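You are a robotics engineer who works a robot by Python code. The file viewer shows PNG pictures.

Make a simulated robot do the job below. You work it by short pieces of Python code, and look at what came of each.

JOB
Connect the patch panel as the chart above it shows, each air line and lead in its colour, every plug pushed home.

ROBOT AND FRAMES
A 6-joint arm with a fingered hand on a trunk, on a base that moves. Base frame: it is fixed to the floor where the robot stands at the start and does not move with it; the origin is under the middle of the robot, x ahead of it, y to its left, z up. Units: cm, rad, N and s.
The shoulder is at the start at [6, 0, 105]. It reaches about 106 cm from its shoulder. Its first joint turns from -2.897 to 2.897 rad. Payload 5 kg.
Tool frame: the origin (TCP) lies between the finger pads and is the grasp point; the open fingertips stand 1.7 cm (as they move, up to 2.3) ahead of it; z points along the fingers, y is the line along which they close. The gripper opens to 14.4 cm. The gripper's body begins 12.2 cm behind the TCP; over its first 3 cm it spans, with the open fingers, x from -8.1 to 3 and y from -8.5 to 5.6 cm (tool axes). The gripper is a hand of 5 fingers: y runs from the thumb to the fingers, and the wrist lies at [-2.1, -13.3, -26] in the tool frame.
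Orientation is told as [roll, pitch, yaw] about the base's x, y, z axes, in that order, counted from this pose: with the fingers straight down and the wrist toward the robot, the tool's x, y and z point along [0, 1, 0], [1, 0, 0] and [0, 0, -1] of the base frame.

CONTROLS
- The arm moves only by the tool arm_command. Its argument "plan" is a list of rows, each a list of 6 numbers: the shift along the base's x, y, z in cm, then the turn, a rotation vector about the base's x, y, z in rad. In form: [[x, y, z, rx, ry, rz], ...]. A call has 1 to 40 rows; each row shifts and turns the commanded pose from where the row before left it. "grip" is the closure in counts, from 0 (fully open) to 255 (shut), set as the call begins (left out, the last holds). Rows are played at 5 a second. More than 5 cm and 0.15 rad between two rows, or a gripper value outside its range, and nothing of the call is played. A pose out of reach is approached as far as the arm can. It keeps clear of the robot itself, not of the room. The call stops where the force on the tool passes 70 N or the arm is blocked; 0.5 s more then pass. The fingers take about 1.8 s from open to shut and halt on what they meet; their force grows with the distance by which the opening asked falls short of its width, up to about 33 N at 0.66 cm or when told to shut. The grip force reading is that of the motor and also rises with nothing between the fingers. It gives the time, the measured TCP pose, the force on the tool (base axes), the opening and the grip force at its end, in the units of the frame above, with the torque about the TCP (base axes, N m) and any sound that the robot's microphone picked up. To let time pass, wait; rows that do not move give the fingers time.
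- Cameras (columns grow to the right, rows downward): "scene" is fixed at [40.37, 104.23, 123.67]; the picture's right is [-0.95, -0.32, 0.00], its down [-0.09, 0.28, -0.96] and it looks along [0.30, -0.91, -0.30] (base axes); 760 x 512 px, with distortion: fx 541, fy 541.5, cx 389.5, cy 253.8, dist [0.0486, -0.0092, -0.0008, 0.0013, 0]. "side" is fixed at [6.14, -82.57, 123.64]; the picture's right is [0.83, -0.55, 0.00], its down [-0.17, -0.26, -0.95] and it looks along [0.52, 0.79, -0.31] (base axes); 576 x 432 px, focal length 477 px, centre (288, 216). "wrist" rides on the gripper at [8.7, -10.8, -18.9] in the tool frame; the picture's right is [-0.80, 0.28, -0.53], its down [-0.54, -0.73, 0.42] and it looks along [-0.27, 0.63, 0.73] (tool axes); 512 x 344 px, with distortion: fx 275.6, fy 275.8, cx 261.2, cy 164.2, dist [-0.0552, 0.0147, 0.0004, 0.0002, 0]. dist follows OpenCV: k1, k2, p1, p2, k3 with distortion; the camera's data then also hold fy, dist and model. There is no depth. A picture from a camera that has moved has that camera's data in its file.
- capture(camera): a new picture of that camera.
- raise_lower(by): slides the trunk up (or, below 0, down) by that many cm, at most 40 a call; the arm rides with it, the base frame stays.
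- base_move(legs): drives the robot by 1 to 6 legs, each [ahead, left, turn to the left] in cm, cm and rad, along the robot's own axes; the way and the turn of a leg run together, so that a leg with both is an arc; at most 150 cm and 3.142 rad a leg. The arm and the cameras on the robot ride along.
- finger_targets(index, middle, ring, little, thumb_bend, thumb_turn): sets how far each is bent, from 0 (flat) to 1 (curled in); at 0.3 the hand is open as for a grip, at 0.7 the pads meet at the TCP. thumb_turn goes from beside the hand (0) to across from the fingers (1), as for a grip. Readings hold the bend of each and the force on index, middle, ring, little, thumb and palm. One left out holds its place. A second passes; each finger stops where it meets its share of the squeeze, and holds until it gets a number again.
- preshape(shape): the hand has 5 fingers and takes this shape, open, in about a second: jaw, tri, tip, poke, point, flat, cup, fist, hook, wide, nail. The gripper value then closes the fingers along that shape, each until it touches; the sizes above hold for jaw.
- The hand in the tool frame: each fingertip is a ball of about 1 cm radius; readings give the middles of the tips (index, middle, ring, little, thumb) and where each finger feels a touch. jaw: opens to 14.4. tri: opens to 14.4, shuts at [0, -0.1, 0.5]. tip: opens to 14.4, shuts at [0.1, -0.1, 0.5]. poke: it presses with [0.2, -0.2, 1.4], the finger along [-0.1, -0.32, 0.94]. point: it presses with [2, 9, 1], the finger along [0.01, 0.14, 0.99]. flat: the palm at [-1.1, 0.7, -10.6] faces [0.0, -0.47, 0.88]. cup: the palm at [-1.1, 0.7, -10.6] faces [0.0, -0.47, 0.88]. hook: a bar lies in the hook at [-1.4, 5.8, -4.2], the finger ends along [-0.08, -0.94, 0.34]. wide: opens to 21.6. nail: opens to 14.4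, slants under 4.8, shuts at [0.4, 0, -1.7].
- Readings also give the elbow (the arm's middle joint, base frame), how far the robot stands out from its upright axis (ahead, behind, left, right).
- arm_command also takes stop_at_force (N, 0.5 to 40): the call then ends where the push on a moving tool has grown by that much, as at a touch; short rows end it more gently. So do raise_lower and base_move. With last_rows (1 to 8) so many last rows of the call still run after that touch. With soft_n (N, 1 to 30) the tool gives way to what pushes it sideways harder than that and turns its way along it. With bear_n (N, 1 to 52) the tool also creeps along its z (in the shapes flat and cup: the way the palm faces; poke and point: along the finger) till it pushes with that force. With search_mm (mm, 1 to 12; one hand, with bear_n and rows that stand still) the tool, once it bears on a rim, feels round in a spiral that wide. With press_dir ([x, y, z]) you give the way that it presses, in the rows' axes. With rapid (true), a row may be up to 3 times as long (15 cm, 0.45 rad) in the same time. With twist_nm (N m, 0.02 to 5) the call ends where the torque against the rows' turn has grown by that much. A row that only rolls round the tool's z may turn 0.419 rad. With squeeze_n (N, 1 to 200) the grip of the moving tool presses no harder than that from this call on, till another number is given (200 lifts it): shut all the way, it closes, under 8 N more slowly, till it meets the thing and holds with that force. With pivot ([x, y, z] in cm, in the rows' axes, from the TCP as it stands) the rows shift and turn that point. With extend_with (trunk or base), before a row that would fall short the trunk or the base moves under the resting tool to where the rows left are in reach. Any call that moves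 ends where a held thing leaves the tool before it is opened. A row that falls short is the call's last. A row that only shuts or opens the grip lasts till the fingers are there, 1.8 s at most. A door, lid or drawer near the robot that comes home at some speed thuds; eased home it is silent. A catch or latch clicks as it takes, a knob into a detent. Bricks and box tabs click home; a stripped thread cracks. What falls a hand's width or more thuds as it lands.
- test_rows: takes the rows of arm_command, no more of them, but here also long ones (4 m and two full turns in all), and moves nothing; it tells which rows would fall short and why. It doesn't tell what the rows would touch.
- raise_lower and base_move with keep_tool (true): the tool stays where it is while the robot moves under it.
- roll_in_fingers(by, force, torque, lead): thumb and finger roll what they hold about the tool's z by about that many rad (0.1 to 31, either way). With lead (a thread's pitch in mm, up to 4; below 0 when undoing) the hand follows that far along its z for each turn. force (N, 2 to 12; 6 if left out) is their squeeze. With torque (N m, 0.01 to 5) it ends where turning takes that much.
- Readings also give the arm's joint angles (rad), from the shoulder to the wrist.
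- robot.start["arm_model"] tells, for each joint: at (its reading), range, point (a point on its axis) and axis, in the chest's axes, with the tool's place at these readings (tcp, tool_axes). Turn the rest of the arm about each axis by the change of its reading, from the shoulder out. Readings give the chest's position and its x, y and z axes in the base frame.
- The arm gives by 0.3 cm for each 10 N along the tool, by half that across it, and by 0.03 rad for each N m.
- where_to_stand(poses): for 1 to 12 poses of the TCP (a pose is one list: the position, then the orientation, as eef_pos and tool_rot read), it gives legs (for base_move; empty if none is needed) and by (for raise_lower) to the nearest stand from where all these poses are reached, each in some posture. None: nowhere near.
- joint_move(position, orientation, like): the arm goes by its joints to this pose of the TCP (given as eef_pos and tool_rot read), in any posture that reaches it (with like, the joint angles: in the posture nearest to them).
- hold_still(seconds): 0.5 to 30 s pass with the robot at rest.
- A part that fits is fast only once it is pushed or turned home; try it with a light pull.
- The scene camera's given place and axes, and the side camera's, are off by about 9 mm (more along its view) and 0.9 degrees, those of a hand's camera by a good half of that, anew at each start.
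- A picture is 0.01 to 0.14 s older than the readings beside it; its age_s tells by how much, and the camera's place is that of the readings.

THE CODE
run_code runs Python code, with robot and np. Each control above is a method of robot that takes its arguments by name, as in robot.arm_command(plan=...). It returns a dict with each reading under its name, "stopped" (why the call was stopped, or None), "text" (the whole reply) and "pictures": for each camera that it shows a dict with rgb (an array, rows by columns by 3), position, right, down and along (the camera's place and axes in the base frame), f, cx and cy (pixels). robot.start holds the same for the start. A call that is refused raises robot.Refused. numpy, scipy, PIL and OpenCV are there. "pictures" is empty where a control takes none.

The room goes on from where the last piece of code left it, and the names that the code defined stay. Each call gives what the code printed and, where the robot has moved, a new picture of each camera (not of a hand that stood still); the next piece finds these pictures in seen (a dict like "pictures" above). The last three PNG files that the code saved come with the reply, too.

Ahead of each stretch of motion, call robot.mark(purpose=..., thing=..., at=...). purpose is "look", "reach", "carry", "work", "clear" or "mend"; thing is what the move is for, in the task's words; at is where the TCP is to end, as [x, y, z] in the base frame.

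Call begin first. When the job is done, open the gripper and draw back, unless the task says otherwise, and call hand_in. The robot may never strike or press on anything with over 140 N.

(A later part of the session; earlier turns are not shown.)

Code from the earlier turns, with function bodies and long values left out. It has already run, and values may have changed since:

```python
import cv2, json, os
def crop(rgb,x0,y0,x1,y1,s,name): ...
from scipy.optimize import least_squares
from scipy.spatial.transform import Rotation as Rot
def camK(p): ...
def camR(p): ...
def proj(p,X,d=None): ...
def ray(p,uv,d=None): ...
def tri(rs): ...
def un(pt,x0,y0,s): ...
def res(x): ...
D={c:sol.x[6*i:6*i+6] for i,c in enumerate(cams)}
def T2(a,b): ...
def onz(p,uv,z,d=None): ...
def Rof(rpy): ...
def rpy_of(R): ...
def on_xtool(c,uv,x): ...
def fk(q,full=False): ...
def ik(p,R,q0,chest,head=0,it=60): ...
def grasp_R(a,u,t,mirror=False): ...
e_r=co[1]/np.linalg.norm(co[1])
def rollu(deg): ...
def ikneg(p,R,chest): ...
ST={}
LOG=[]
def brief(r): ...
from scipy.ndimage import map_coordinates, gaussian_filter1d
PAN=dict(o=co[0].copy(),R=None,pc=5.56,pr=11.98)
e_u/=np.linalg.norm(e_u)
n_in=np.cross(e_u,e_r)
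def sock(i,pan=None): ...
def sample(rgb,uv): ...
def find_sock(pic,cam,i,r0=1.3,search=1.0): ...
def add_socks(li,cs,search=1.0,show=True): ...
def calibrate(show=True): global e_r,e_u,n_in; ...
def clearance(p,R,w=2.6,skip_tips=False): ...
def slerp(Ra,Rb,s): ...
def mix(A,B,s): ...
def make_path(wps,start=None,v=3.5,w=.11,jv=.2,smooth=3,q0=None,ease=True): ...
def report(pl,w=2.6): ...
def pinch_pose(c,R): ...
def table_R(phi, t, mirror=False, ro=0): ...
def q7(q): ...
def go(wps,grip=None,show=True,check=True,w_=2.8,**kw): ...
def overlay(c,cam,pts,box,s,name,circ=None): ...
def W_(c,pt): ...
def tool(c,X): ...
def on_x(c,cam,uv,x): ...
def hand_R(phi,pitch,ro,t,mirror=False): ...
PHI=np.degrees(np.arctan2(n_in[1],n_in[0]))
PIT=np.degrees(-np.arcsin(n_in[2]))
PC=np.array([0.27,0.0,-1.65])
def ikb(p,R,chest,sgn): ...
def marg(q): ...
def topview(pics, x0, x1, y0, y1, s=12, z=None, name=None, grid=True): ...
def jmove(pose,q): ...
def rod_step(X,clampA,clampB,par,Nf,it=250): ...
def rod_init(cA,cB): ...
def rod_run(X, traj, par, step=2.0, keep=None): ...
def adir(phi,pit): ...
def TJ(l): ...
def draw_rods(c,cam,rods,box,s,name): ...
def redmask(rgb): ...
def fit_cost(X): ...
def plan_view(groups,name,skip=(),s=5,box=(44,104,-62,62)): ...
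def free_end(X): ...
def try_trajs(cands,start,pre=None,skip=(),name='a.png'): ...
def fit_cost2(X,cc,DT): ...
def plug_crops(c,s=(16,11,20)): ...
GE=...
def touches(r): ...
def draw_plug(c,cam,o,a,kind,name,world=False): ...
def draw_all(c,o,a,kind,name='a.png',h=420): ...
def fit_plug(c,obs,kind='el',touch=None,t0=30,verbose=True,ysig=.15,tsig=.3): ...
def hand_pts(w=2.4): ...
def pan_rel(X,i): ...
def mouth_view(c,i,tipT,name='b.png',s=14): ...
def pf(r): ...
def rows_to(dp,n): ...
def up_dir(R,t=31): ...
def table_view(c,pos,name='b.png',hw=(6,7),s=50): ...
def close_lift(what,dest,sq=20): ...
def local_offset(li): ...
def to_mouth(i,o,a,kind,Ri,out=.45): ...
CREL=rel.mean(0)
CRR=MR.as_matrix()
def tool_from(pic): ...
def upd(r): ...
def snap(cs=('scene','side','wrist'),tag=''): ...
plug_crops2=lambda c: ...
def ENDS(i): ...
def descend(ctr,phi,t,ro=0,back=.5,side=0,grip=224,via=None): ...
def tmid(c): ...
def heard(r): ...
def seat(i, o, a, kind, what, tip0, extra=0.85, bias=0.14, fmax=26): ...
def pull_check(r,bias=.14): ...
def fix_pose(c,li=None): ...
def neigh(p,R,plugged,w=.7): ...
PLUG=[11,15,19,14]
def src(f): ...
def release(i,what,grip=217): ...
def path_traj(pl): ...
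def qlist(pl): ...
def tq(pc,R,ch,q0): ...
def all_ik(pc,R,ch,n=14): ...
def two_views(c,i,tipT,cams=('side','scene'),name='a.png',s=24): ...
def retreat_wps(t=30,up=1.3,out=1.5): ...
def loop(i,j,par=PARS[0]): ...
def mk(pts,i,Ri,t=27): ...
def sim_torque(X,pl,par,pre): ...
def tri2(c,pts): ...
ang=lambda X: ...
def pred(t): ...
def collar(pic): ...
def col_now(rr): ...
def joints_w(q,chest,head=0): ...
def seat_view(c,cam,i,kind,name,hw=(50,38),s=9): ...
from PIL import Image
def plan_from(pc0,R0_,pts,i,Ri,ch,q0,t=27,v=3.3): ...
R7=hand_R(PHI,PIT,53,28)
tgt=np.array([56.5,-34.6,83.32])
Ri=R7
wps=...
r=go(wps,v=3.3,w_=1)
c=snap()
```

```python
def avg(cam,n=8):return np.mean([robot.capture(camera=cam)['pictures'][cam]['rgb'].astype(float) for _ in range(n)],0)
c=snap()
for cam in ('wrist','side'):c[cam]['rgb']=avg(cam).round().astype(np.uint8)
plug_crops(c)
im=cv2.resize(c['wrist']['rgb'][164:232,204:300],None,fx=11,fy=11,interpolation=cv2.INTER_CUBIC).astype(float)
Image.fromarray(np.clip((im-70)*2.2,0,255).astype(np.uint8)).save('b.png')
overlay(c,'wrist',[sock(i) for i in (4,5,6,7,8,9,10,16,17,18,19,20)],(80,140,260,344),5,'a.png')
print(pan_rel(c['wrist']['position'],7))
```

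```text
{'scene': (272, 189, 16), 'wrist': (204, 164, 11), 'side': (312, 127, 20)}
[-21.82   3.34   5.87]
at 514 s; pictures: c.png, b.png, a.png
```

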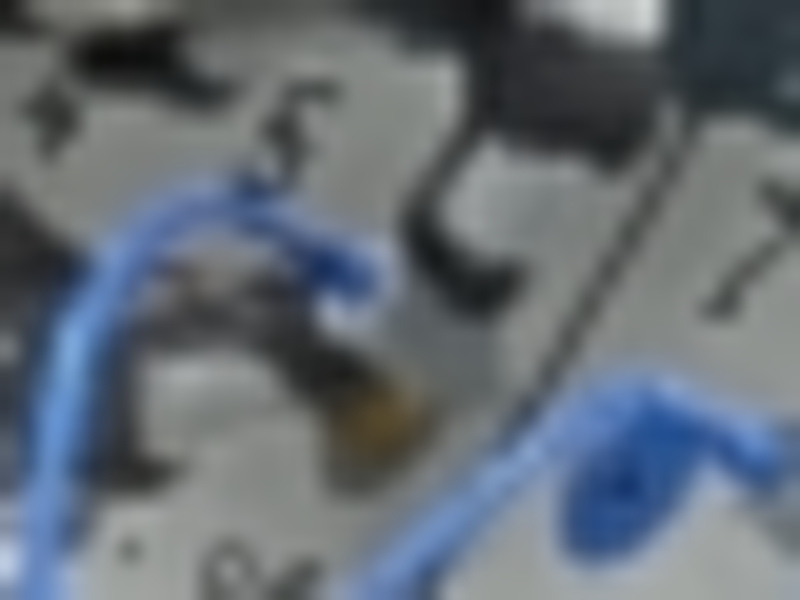

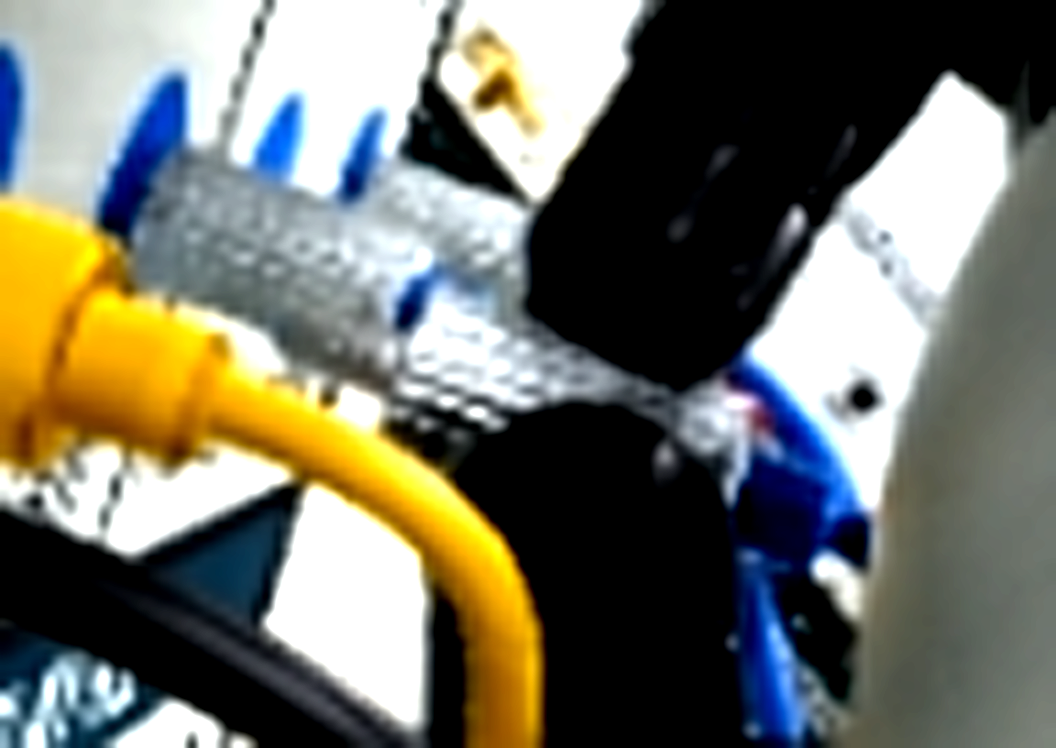

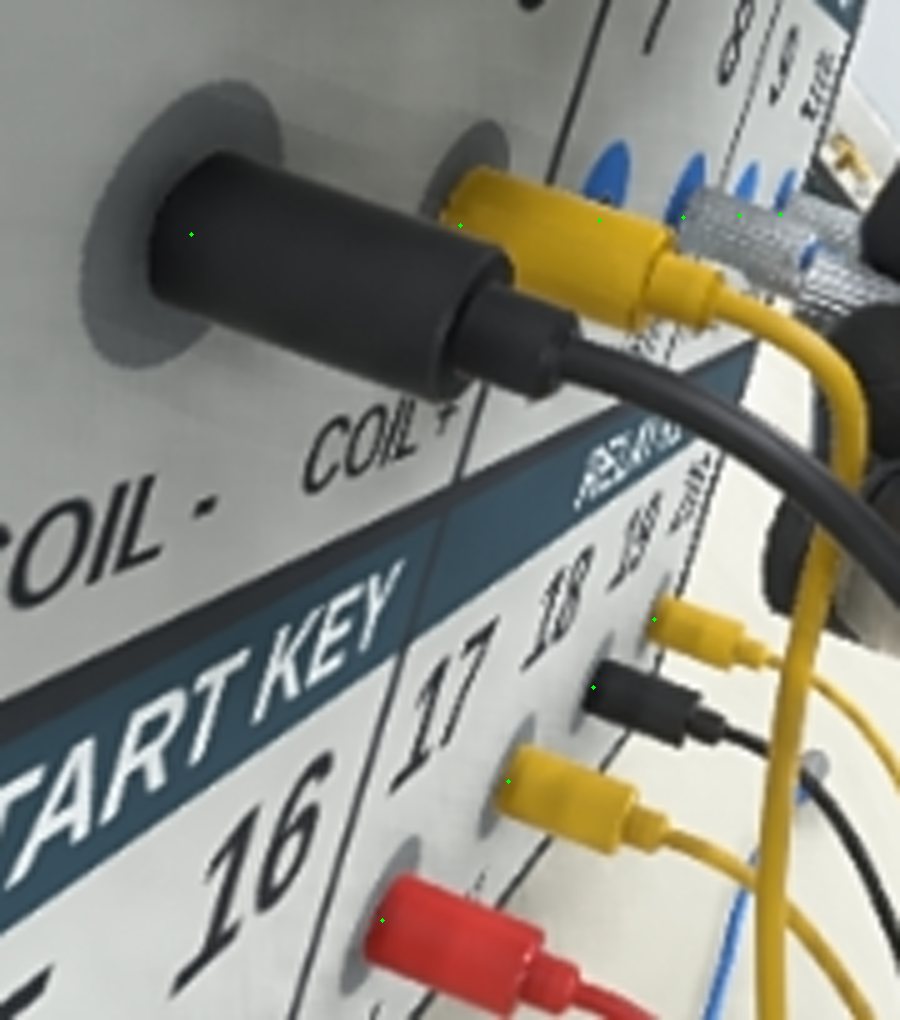

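```python
def rim(i,n=48,r=1.27):
    th=np.linspace(0,2*np.pi,n,endpoint=False);return sock(i)+r*(np.cos(th)[:,None]*e_r+np.sin(th)[:,None]*e_u)
def draw_rims(c,ids,box,s,name,cam='wrist'):
    im,(x0,y0,_)=overlay(c,cam,[],box,s,None)
    for i in ids:
        u=(proj(c[cam],rim(i),D[cam])-[x0,y0]+.5)*s-.5
        for p_ in u:cv2.circle(im,(int(round(p_[0])),int(round(p_[1]))),1,(0,255,0),-1)
    Image.fromarray(im).save(name)
def edge_fix(c,ids,apply=True,reach=3.,cam='wrist'):
    # rim points: look along the outward normal for a step from disc colour to the light panel
    pic=c[cam];g=pic['rgb'].astype(float)[:,:,0];p0_,R0_=c['p'].copy(),c['R'].copy()
    def mkp(x):
        R=Rot.from_rotvec(x[3:]).as_matrix()@R0_;p=p0_+x[:3];Rc=R@CRR
        return dict(pic,position=p+R@CREL,right=Rc[:,0],down=Rc[:,1],along=Rc[:,2]),p,R
    x=np.zeros(6)
    for it in range(3):
        pc_=mkp(x)[0];X=[];U=[];N=[]
        for i in ids:
            P3=rim(i);u=proj(pc_,P3,D[cam]);tg=np.roll(u,-1,0)-np.roll(u,1,0);n=np.c_[tg[:,1],-tg[:,0]];n/=np.linalg.norm(n,axis=1)[:,None]
            n*=np.sign(((u-u.mean(0))*n).sum(1))[:,None]
            for P_,u_,n_ in zip(P3,u,n):
                if not(5<u_[0]<g.shape[1]-5 and 5<u_[1]<g.shape[0]-5):continue
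                ts=np.arange(-reach-1,reach+1.01,.25);pp=u_+ts[:,None]*n_
                v=np.array([map_coordinates(pic['rgb'][:,:,k].astype(float),[pp[:,1],pp[:,0]],order=1) for k in range(3)]).T
                d=np.gradient(gaussian_filter1d(v[:,0],1.5));k=4+np.argmax(d[4:-4])
                if k<7 or k>len(ts)-8:continue
                a_,b_=v[k-6],v[k+6]
                blue=a_[2]-a_[0]>45;grey=abs(a_[2]-a_[0])<18 and 65<a_[0]<135
                if not(b_.min()>105 and np.ptp(b_)<22 and b_[0]-a_[0]>25 and (blue if i in(1,2,3,4,7,8,9,10) else grey)):continue
                w=d[k-2:k+3];X.append(P_);U.append(u_+n_*(w@ts[k-2:k+3]/w.sum()));N.append(n_)
        X,U,N=map(np.array,(X,U,N))
        f=lambda x:np.r_[((proj(mkp(x)[0],X,D[cam])-U)*N).sum(1)/.6,x[:3]/.15,x[3:]/.002]
        s=least_squares(f,x,loss='cauchy');x=s.x
    print('edge fix',x[:3]@PAN['R'],x[3:]*57.3,'n',len(X),'rms %.2f'%np.sqrt(np.median((s.fun[:len(X)]*.6)**2)))
    if apply:c[cam],c['p'],c['R']=mkp(x);ST['p'],ST['R']=c['p'].copy(),c['R'].copy()
edge_fix(c,[4,5,6,7,8,9,10,16,17,18,19,20])
draw_rims(c,[4,5,6,7,8,9,10,16,17,18,19,20],(80,140,260,344),5,'a.png')
```

```text
edge fix [-0.04 -0.08  0.06] [ 0.   -0.04 -0.02] n 224 rms 0.04
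at 514 s; pictures: a.png
```

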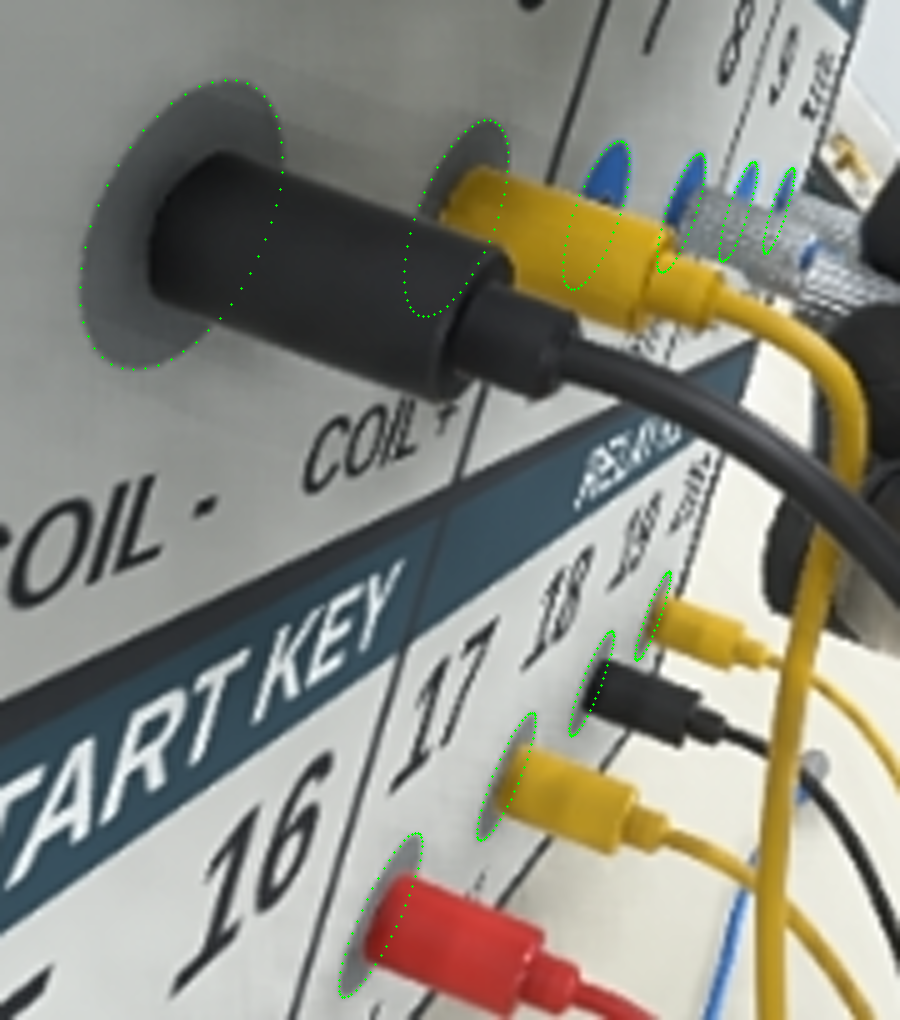

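```python
print(GE['air'])
cl_=LOG[-3];print(cl_['touch'],cl_['crops'])
ob0=[('wrist','tip',(283,325),5),('wrist','front',(405,372),6),('wrist','rear',(738,478),6),('wrist','rel',(835,505),8),('wrist','r',(450,286),6),('wrist','r',(390,462),6),('wrist','r',(748,388),8),('side','front',(476,345),14),('side','tip',(552,385),16)]
o0,a0=fit_plug(cl_,ob0,'air',touch=tmid(cl_),t0=24,tsig=.08,ysig=.05);draw_all(cl_,o0,a0,'air','c.png')
obs=[('wrist','front',(403,378),10),('wrist','rear',(738,494),7),('wrist','rel',(823,522),7),('wrist','r',(440,297),12),('wrist','r',(745,400),9),('wrist','rp',(310,365),7),('wrist','rp',(375,392),7),('side','rel',(325,265),25)]
o,a=fit_plug(c,obs,'air',touch=tmid(c),t0=22,tsig=.05,ysig=.05);draw_all(c,o,a,'air',h=600)
```

```text
{'tip': 2.22, 'front': 1.3, 'rear': -1.3, 'rel': -2.13, 'r': 0.675, 'rp': 0.28, 'rr': 0.41}
[[0.41, 0.6, -1.4], None, None, None, [0.26, -0.65, -1.43]] {'scene': (479, 216, 16), 'wrist': (204, 164, 11), 'side': (368, 301, 20)}
centre [ 0.54 -0.04 -1.03] t 24.5 yaw -0.3 tip [ 2.56 -0.05 -0.11] sd [0.23 0.08 0.19 4.29 2.68] cost 0.2
centre [ 0.5  -0.07 -0.88] t 22.0 yaw -0.0 tip [ 2.55 -0.07 -0.04] sd [0.34 0.08 0.22 2.81 2.74] cost 0.0
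at 514 s; pictures: c.png
```

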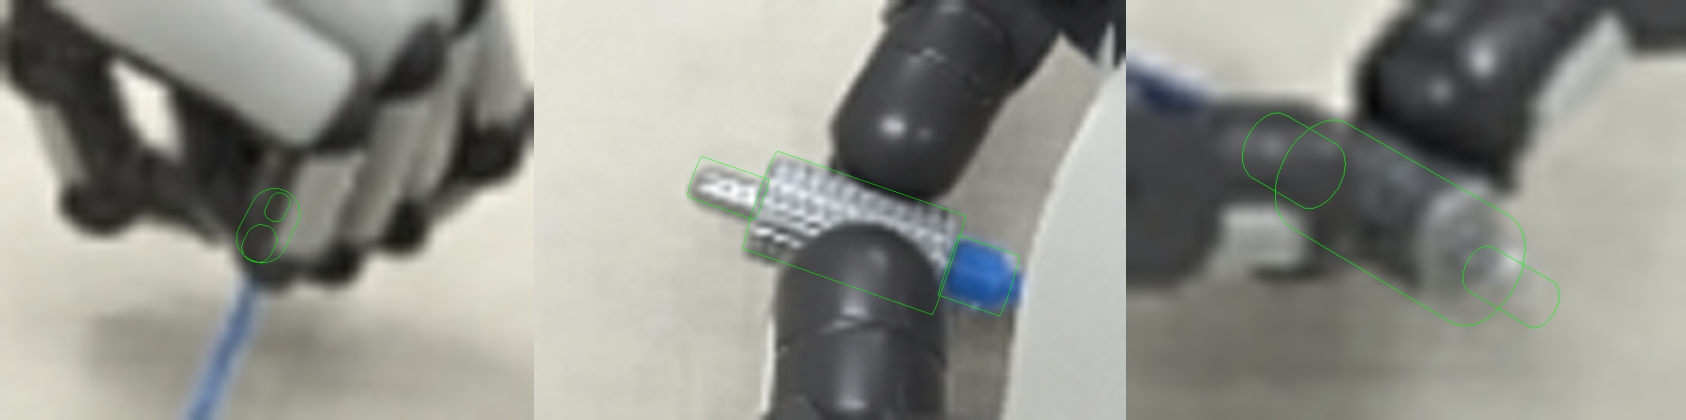

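```python
sc_=lambda ob:[(cm,k,p_,s_/{'wrist':11,'side':20,'scene':16}[cm]) for cm,k,p_,s_ in ob]
o0,a0=fit_plug(cl_,sc_(ob0),'air',touch=tmid(cl_),t0=24,tsig=.08,ysig=.05);draw_all(cl_,o0,a0,'air','c.png')
o,a=fit_plug(c,sc_(obs),'air',touch=tmid(c),t0=22,tsig=.05,ysig=.05);draw_all(c,o,a,'air','b.png',h=600)
print(pan_rel(W_(c,o+a*2.22),7))
```

```text
centre [ 0.5  -0.09 -1.02] t 19.6 yaw -3.8 tip [ 2.58 -0.24 -0.27] sd [0.03 0.04 0.06 2.2  1.37] cost 16.9
centre [ 0.47 -0.04 -0.82] t 21.3 yaw -0.4 tip [ 2.54 -0.05 -0.01] sd [0.06 0.06 0.1  2.43 1.57] cost 5.1
[ 0.12 -0.04  2.64]
at 514 s; pictures: c.png
```

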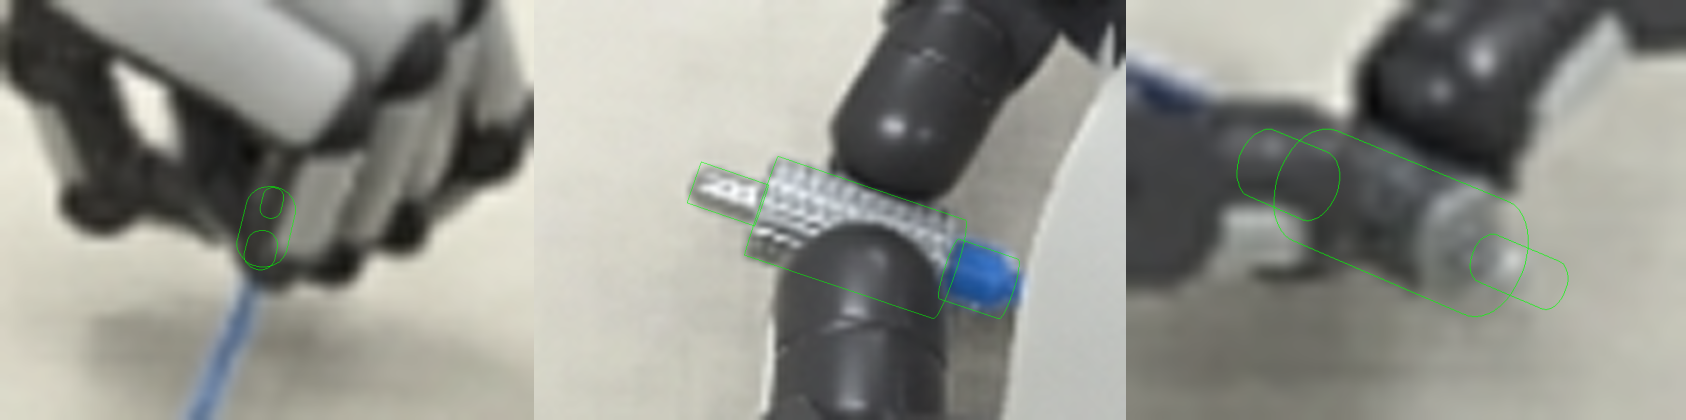

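```python
Ri=hand_R(PHI,PIT,53,27.3)
print(neigh(sock(7)-GE['air']['front']*n_in-Ri@o,Ri,PLUG,.4))
c,tipT=to_mouth(7,o,a,'air',Ri,out=.5)
c['wrist']['rgb']=avg('wrist',4).round().astype(np.uint8)
edge_fix(c,[5,6,7,8,9,10,17,18,19,20]);print(pan_rel(W_(c,tipT),7),ST['r']['finger forces'],ST['r']['touch'])
mouth_view(c,7,tipT,s=12)
draw_rims(c,[4,5,6,7,8,9,10,16,17,18,19,20],(100,140,280,344),5,'a.png')
```

```text
[(6, (0.21, 16)), (5, (0.17, 19))]
home clearance (array([14.31,  0.4 ,  2.59]), (np.int64(12), np.int64(56), np.int64(6))) misalign 5.9
tip [ 0.1  -0.06  0.46] None [-2.4, -0.4, 0.7]
(203, 166, 12)
edge fix [-0.04  0.02  0.04] [-0.    0.22  0.09] n 124 rms 0.03
[ 0.06 -0.05  0.5 ] [17.4, 0.0, 0.0, 0.0, 16.6, 0.1] [[0.22, 0.47, -1.05], None, None, None, [0.26, -0.68, -1.14]]
(203, 166, 12)
at 516 s; pictures: scene, wrist, side, b.png, a.png
```

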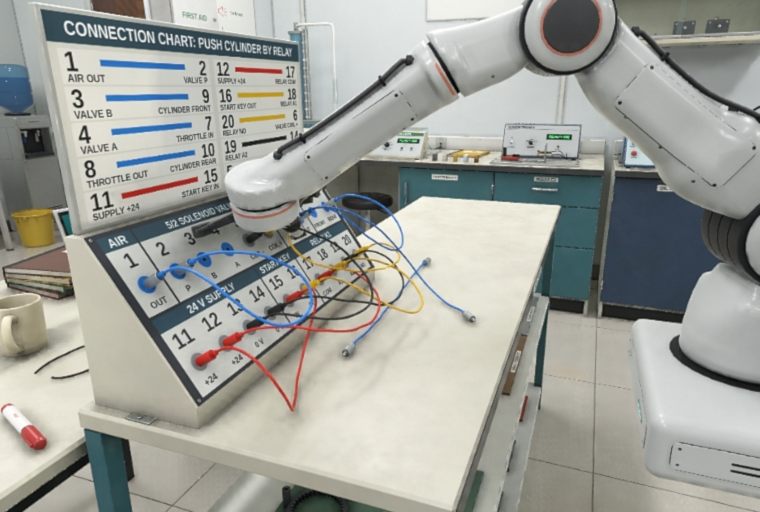

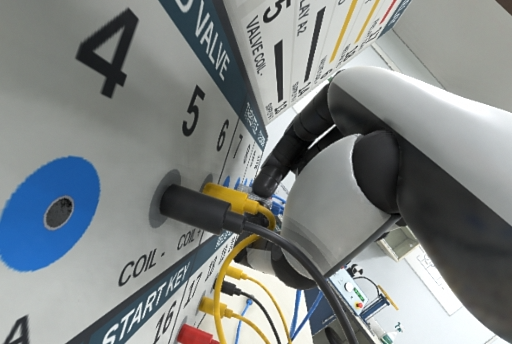

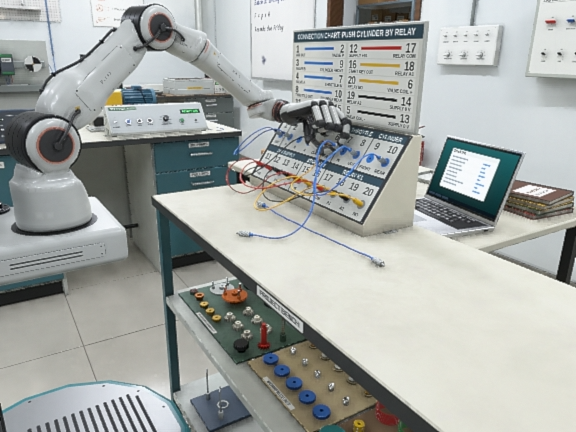

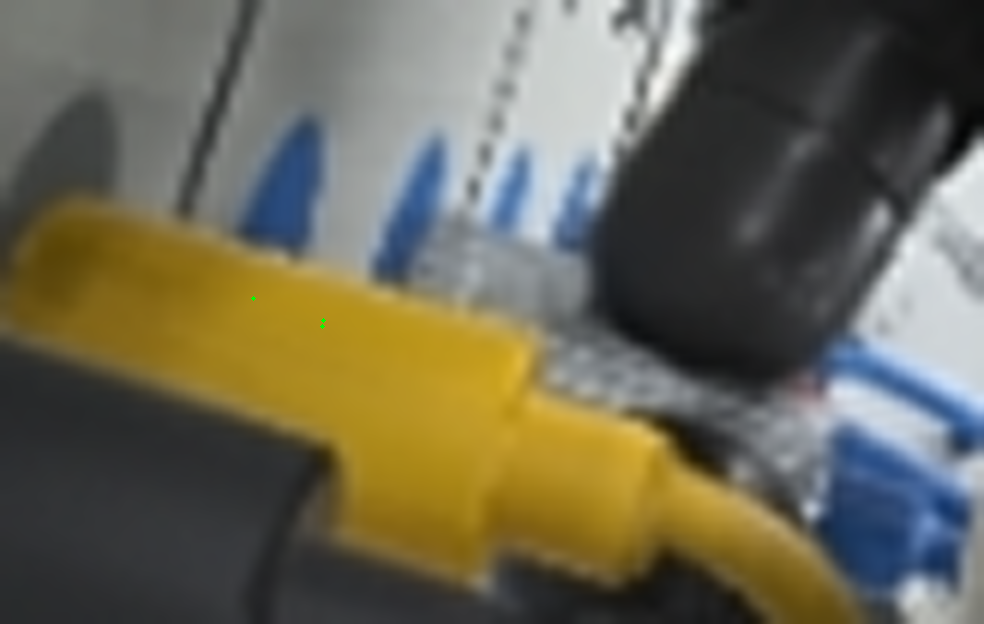

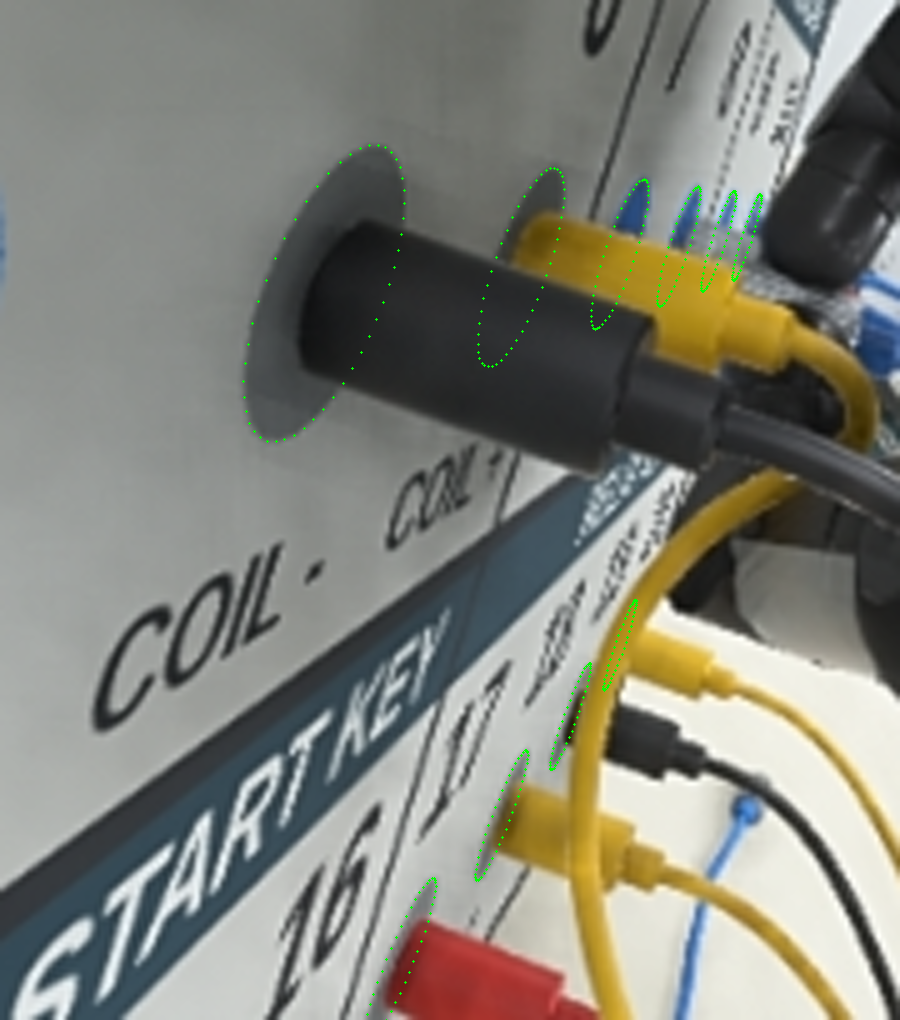

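```python
ok,r=seat(7,o,a,'air',"blue air line",[.06,-.05,.5],extra=.8)
print(ok,r['finger forces'],r.get('touch'))
if ok:r=pull_check(r)
c=snap();mouth_view(c,7,tipT,s=12);plug_crops(c)
```

```text
entered: tip [-0.04  0.09 -0.28] F [ 1.76 -1.82  6.61] None
t 519.6 p [90.11, 18.13, 98.68] rot [-0.366, -0.718, -0.95] F [-15.5, -4.1, 10.9] w 0.28 ff [36.9, 0.0, 0.0, 0.0, 30.6, 0.1] stop None
   > mean force: [-17.05, -4.23, 10.78]
   > touch: [[0.2, 0.62, -1.08], -, -, -, [0.21, -0.63, -1.11]]
   > joints allow a turn about the tool's z of: [0.873, -2.618]
   > heard: snap
centre [0.14 0.08 1.1 ] F [ 4.65 -0.89 20.06]
True [36.9, 0.0, 0.0, 0.0, 30.6, 0.1] [[0.2, 0.62, -1.08], None, None, None, [0.21, -0.63, -1.11]]
pull [2.38 0.22 0.14] []
(203, 166, 12)
{'scene': (257, 199, 16), 'wrist': (204, 164, 11), 'side': (320, 133, 20)}
at 521 s; pictures: scene, wrist, side, a.png, b.png, c.png
```

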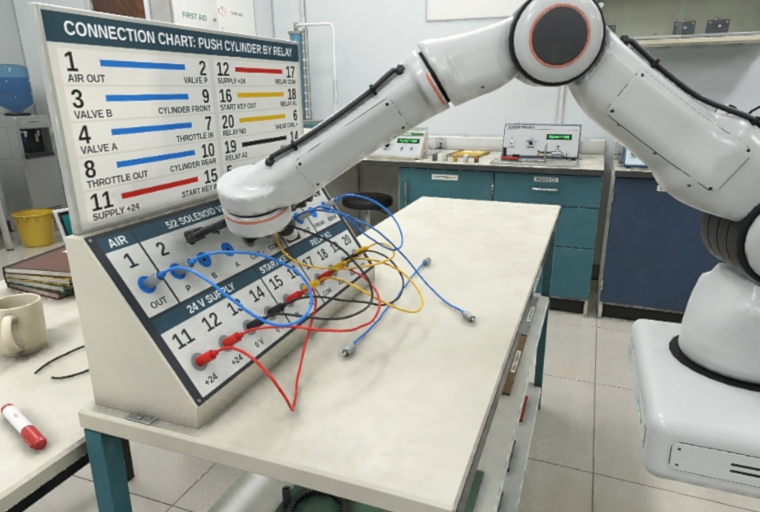

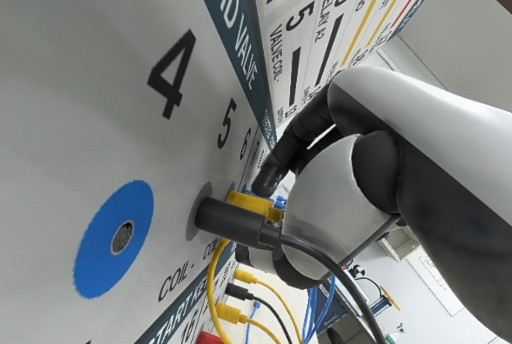

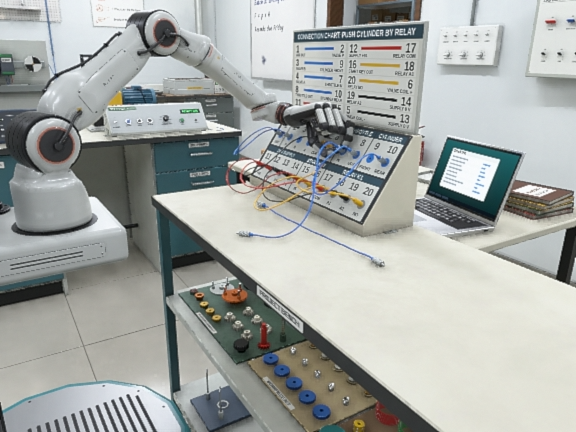

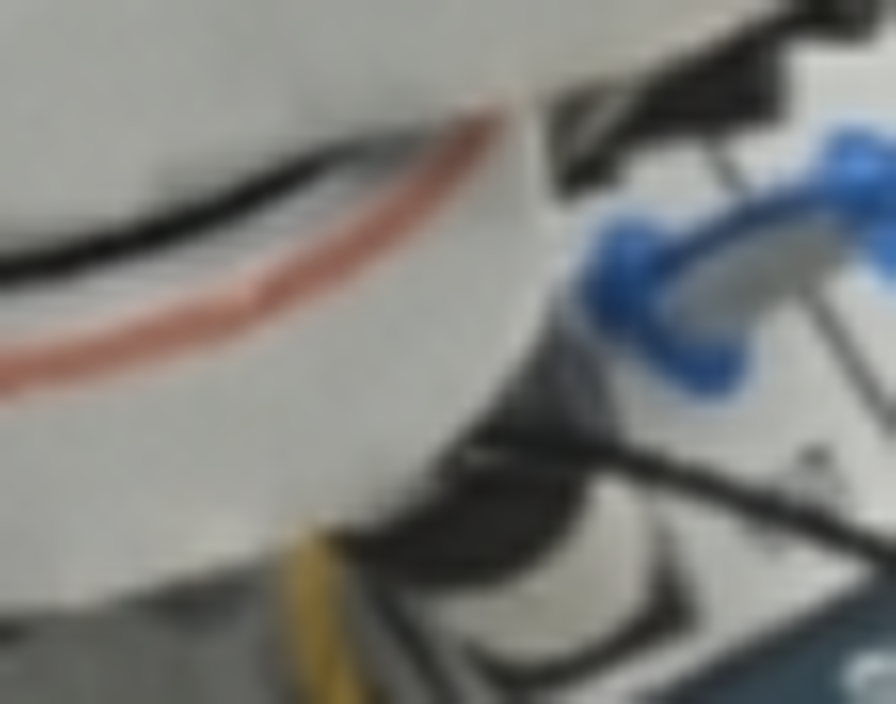

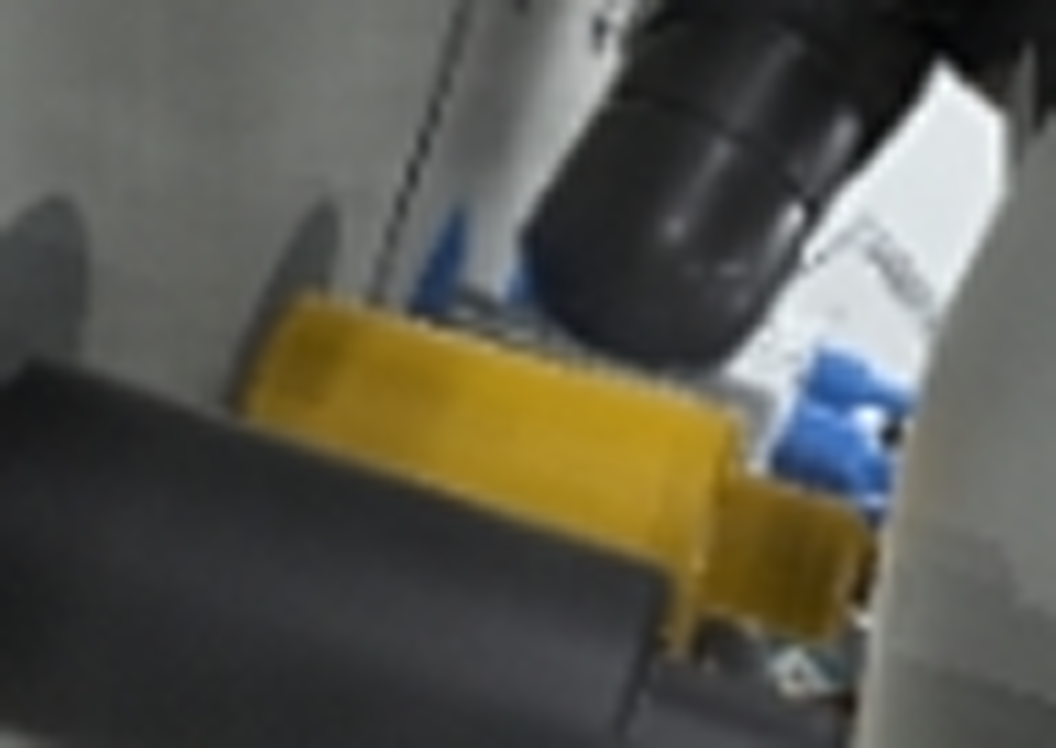

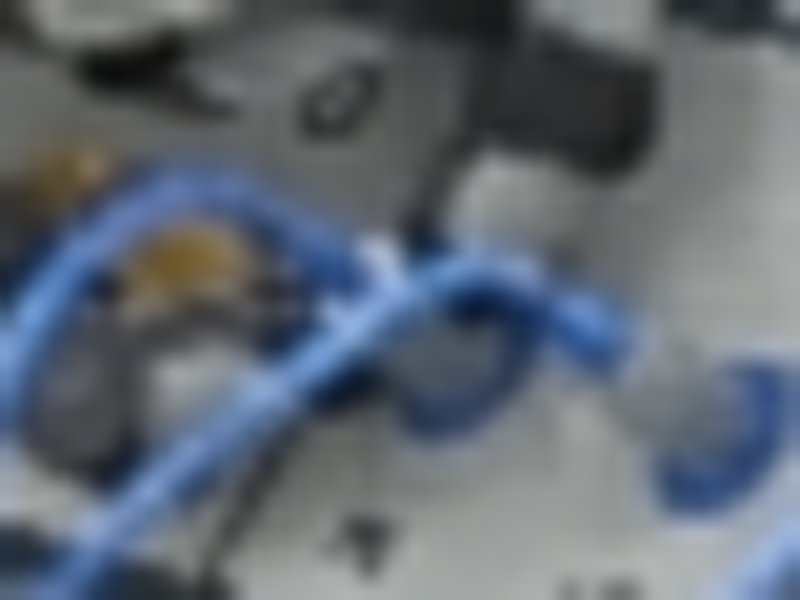

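```python
PLUG.append(7)
edge_fix(c,[4,5,6,7,18,19,20]);print(pan_rel(W_(c,o),7))
pc=W_(ST,PC);u=up_dir(ST['R'],27.3);print(u@PAN['R'])
for up_,out_ in ((0,0),(.3,1),(.6,1),(.3,2),(.6,2),(1.1,1.8),(1,3),(1.5,3),(2,4),(3,5),(3.9,5.8)):
    p_,R_=pinch_pose(pc+up_*u-out_*n_in,ST['R']);print(up_,out_,neigh(p_,R_,PLUG,2.),clearance(p_,R_,2.)[0])
topview([(c['scene'],'scene'),(c['side'],'side')],50,68,2,24,s=36,z=82.7,name='a.png')
Image.fromarray(cv2.resize(c['side']['rgb'][90:260,220:400],None,fx=6,fy=6,interpolation=cv2.INTER_CUBIC)).save('b.png')
```

```text
edge fix [ 0.01  0.02 -0.02] [ 0.09  0.02 -0.03] n 80 rms 0.17
[ 0.07 -0.08  1.21]
[-0.8   0.6   0.01]
0 0 [(6, (0.74, 16)), (5, (-0.03, 19)), (7, (0.52, 11))] [13.75  0.51  2.44]
0.3 1 [(6, (1.05, 18)), (5, (0.04, 19)), (7, (0.64, 11))] [14.47  1.51  3.16]
0.6 1 [(6, (0.96, 15)), (5, (-0.07, 19)), (7, (0.77, 11))] [14.62  1.51  3.06]
0.3 2 [(6, (1.12, 16)), (5, (0.66, 19)), (7, (0.98, 11))] [15.04  2.51  3.98]
0.6 2 [(6, (1.14, 15)), (5, (0.52, 18)), (7, (1.1, 11))] [15.19  2.51  3.88]
1.1 1.8 [(6, (0.97, 15)), (5, (0.06, 18)), (7, (1.27, 0))] [15.32  2.32  3.55]
1 3 [(6, (1.12, 15)), (5, (0.95, 18)), (7, (1.47, 11))] [15.96  3.52  4.56]
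1.5 3 [(6, (0.86, 12)), (5, (0.74, 18))] [16.21  3.52  4.39]
2 4 [(6, (0.72, 12))] [17.03  4.53  5.04]
3 5 [(6, (1.1, 12))] [18.1   5.53  5.53]
3.9 5.8 [] [19.    6.34  5.88]
at 521 s; pictures: a.png, b.png
```

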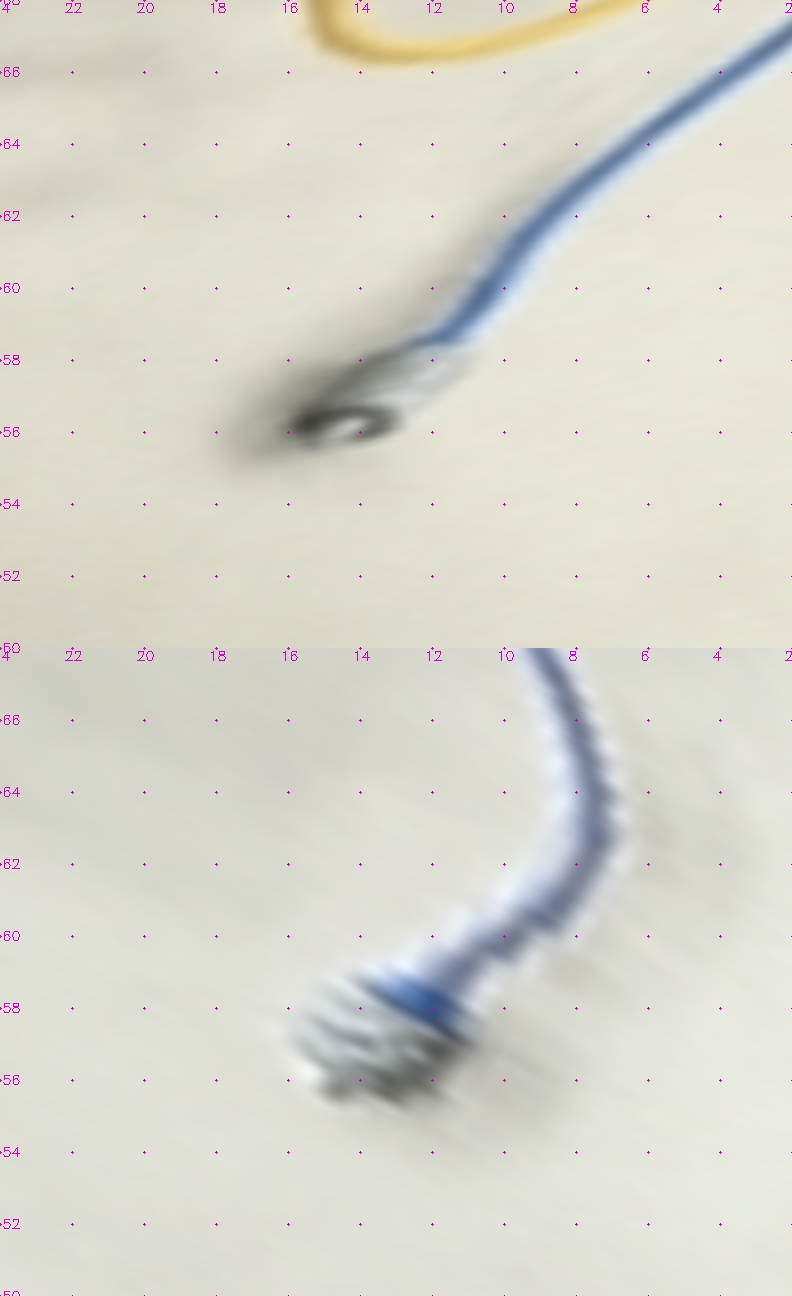

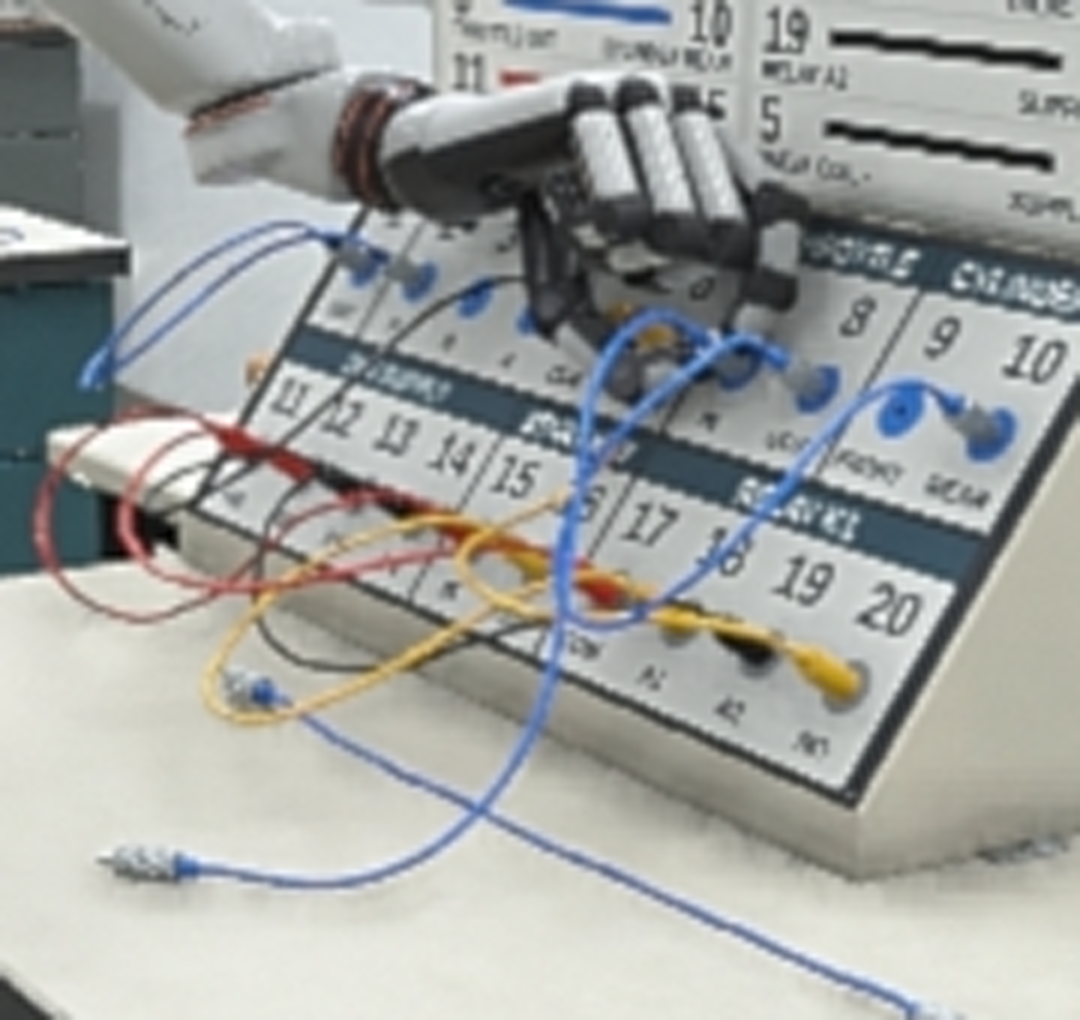

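```python
tgt=np.array([57.3,13.2,83.32]);Rg=table_R(133,26.5,ro=-2)
def ret2(t=27.3,ups=(.7,3.0),outs=(2.1,5.8)):
    pc=W_(ST,PC);u=up_dir(ST['R'],t);return [pinch_pose(pc+a_*u-b_*n_in,ST['R']) for a_,b_ in zip(ups,outs)]
for mid in ([((77,21,109),(15,35,15,28)),((67,19,105),(55,32,-18,30)),((60,15.5,98),(105,18,-14,29))],
            [((77,21,109),(20,35,20,28)),((67,19,105),(65,35,-8,30)),((60,15.5,98),(110,15,-6,28))],
            [((77,21,109),(20,33,25,28)),((67,19,105),(65,25,5,28)),((60,15.5,98),(110,10,0,27))]):
    wps=ret2()+[pinch_pose(p_,hand_R(*h)) for p_,h in mid]+[pinch_pose(tgt+[0,0,6],Rg),pinch_pose(tgt+[0,0,1.6],Rg)]
    pl=make_path(wps,w=.12);report(pl,2)
```

```text
rows 27 ikerr 0.0001 clear(table,panel,chart) [1.85 0.51 2.44] 
 qmin [-0.3  -0.08  1.36 -1.99  0.91 -2.14] qmax [0.7  0.79 2.11 0.34 1.75 1.33] end [ 0.7   0.52  1.91  0.32  1.41 -2.14]
rows 27 ikerr 0.0001 clear(table,panel,chart) [1.85 0.51 2.44] 
 qmin [-0.3  -0.15  1.36 -1.99  0.75 -2.14] qmax [0.7  0.79 2.16 0.41 1.75 1.33] end [ 0.7   0.52  1.91  0.32  1.41 -2.14]
rows 29 ikerr 0.0001 clear(table,panel,chart) [1.85 0.51 2.44] 
 qmin [-0.3  -0.25  1.36 -1.99  0.48 -2.14] qmax [0.7  0.79 2.27 0.59 1.75 1.33] end [ 0.7   0.52  1.91  0.32  1.41 -2.14]
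at 521 s; pictures: none, as the robot has not moved
```

```python
release(7,"blue air line plug in socket 7",221)
robot.mark(purpose="reach",thing="blue air line, free plug",at=[float(x) for x in pinch_pose(tgt,Rg)[0]])
mid=[((77,21,109),(18,35,18,28)),((67,19,105),(60,33,-12,30)),((60,15.5,98),(108,16,-9,28))]
wps=ret2()+[pinch_pose(p_,hand_R(*h)) for p_,h in mid]+[pinch_pose(tgt+[0,0,6],Rg),pinch_pose(tgt+[0,0,1.6],Rg)]
r=go(wps,w=.115,w_=2)
c=snap();table_view(c,tgt)
Image.fromarray(c['scene']['rgb']).resize((1520,1024),Image.LANCZOS).save('a.png')
```

```text
open 2.0 [0.0, 0.1, 0.0, 0.1, 0.0, 0.0] [0.1, -0.4, 0.0]
rows 27 ikerr 0.0001 clear(table,panel,chart) [1.85 0.44 2.51] 
 qmin [-0.3  -0.12  1.35 -1.99  0.82 -2.14] qmax [0.7  0.79 2.14 0.38 1.76 1.32] end [ 0.7   0.52  1.91  0.32  1.41 -2.14]
test: every row is in reach
fingertips at the last pose, as now bent (base frame): [[58.6, 14.7, 84.9], [59.4, 10.4, 88.8], [60.9, 8.1, 88.8], [62.2, 6.7, 89.0], [55.7, 11.8, 85.1]]
t 528.7 p [56.95, 13.59, 83.24] rot [0.465, 0.041, 0.754] F [0.4, -0.3, 0.3] w 1.96 ff [0.0, 0.0, 0.0, 0.0, 0.0, 0.0] stop None
   > joints allow a turn about the tool's z of: [5.061, -0.873]
   miss [ 0.01 -0.    0.04] [-0.22  0.29  0.16] q [ 0.69  0.52  1.9   0.32  1.41 -2.13]
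at 529 s; pictures: scene, wrist, side, b.png, a.png
```

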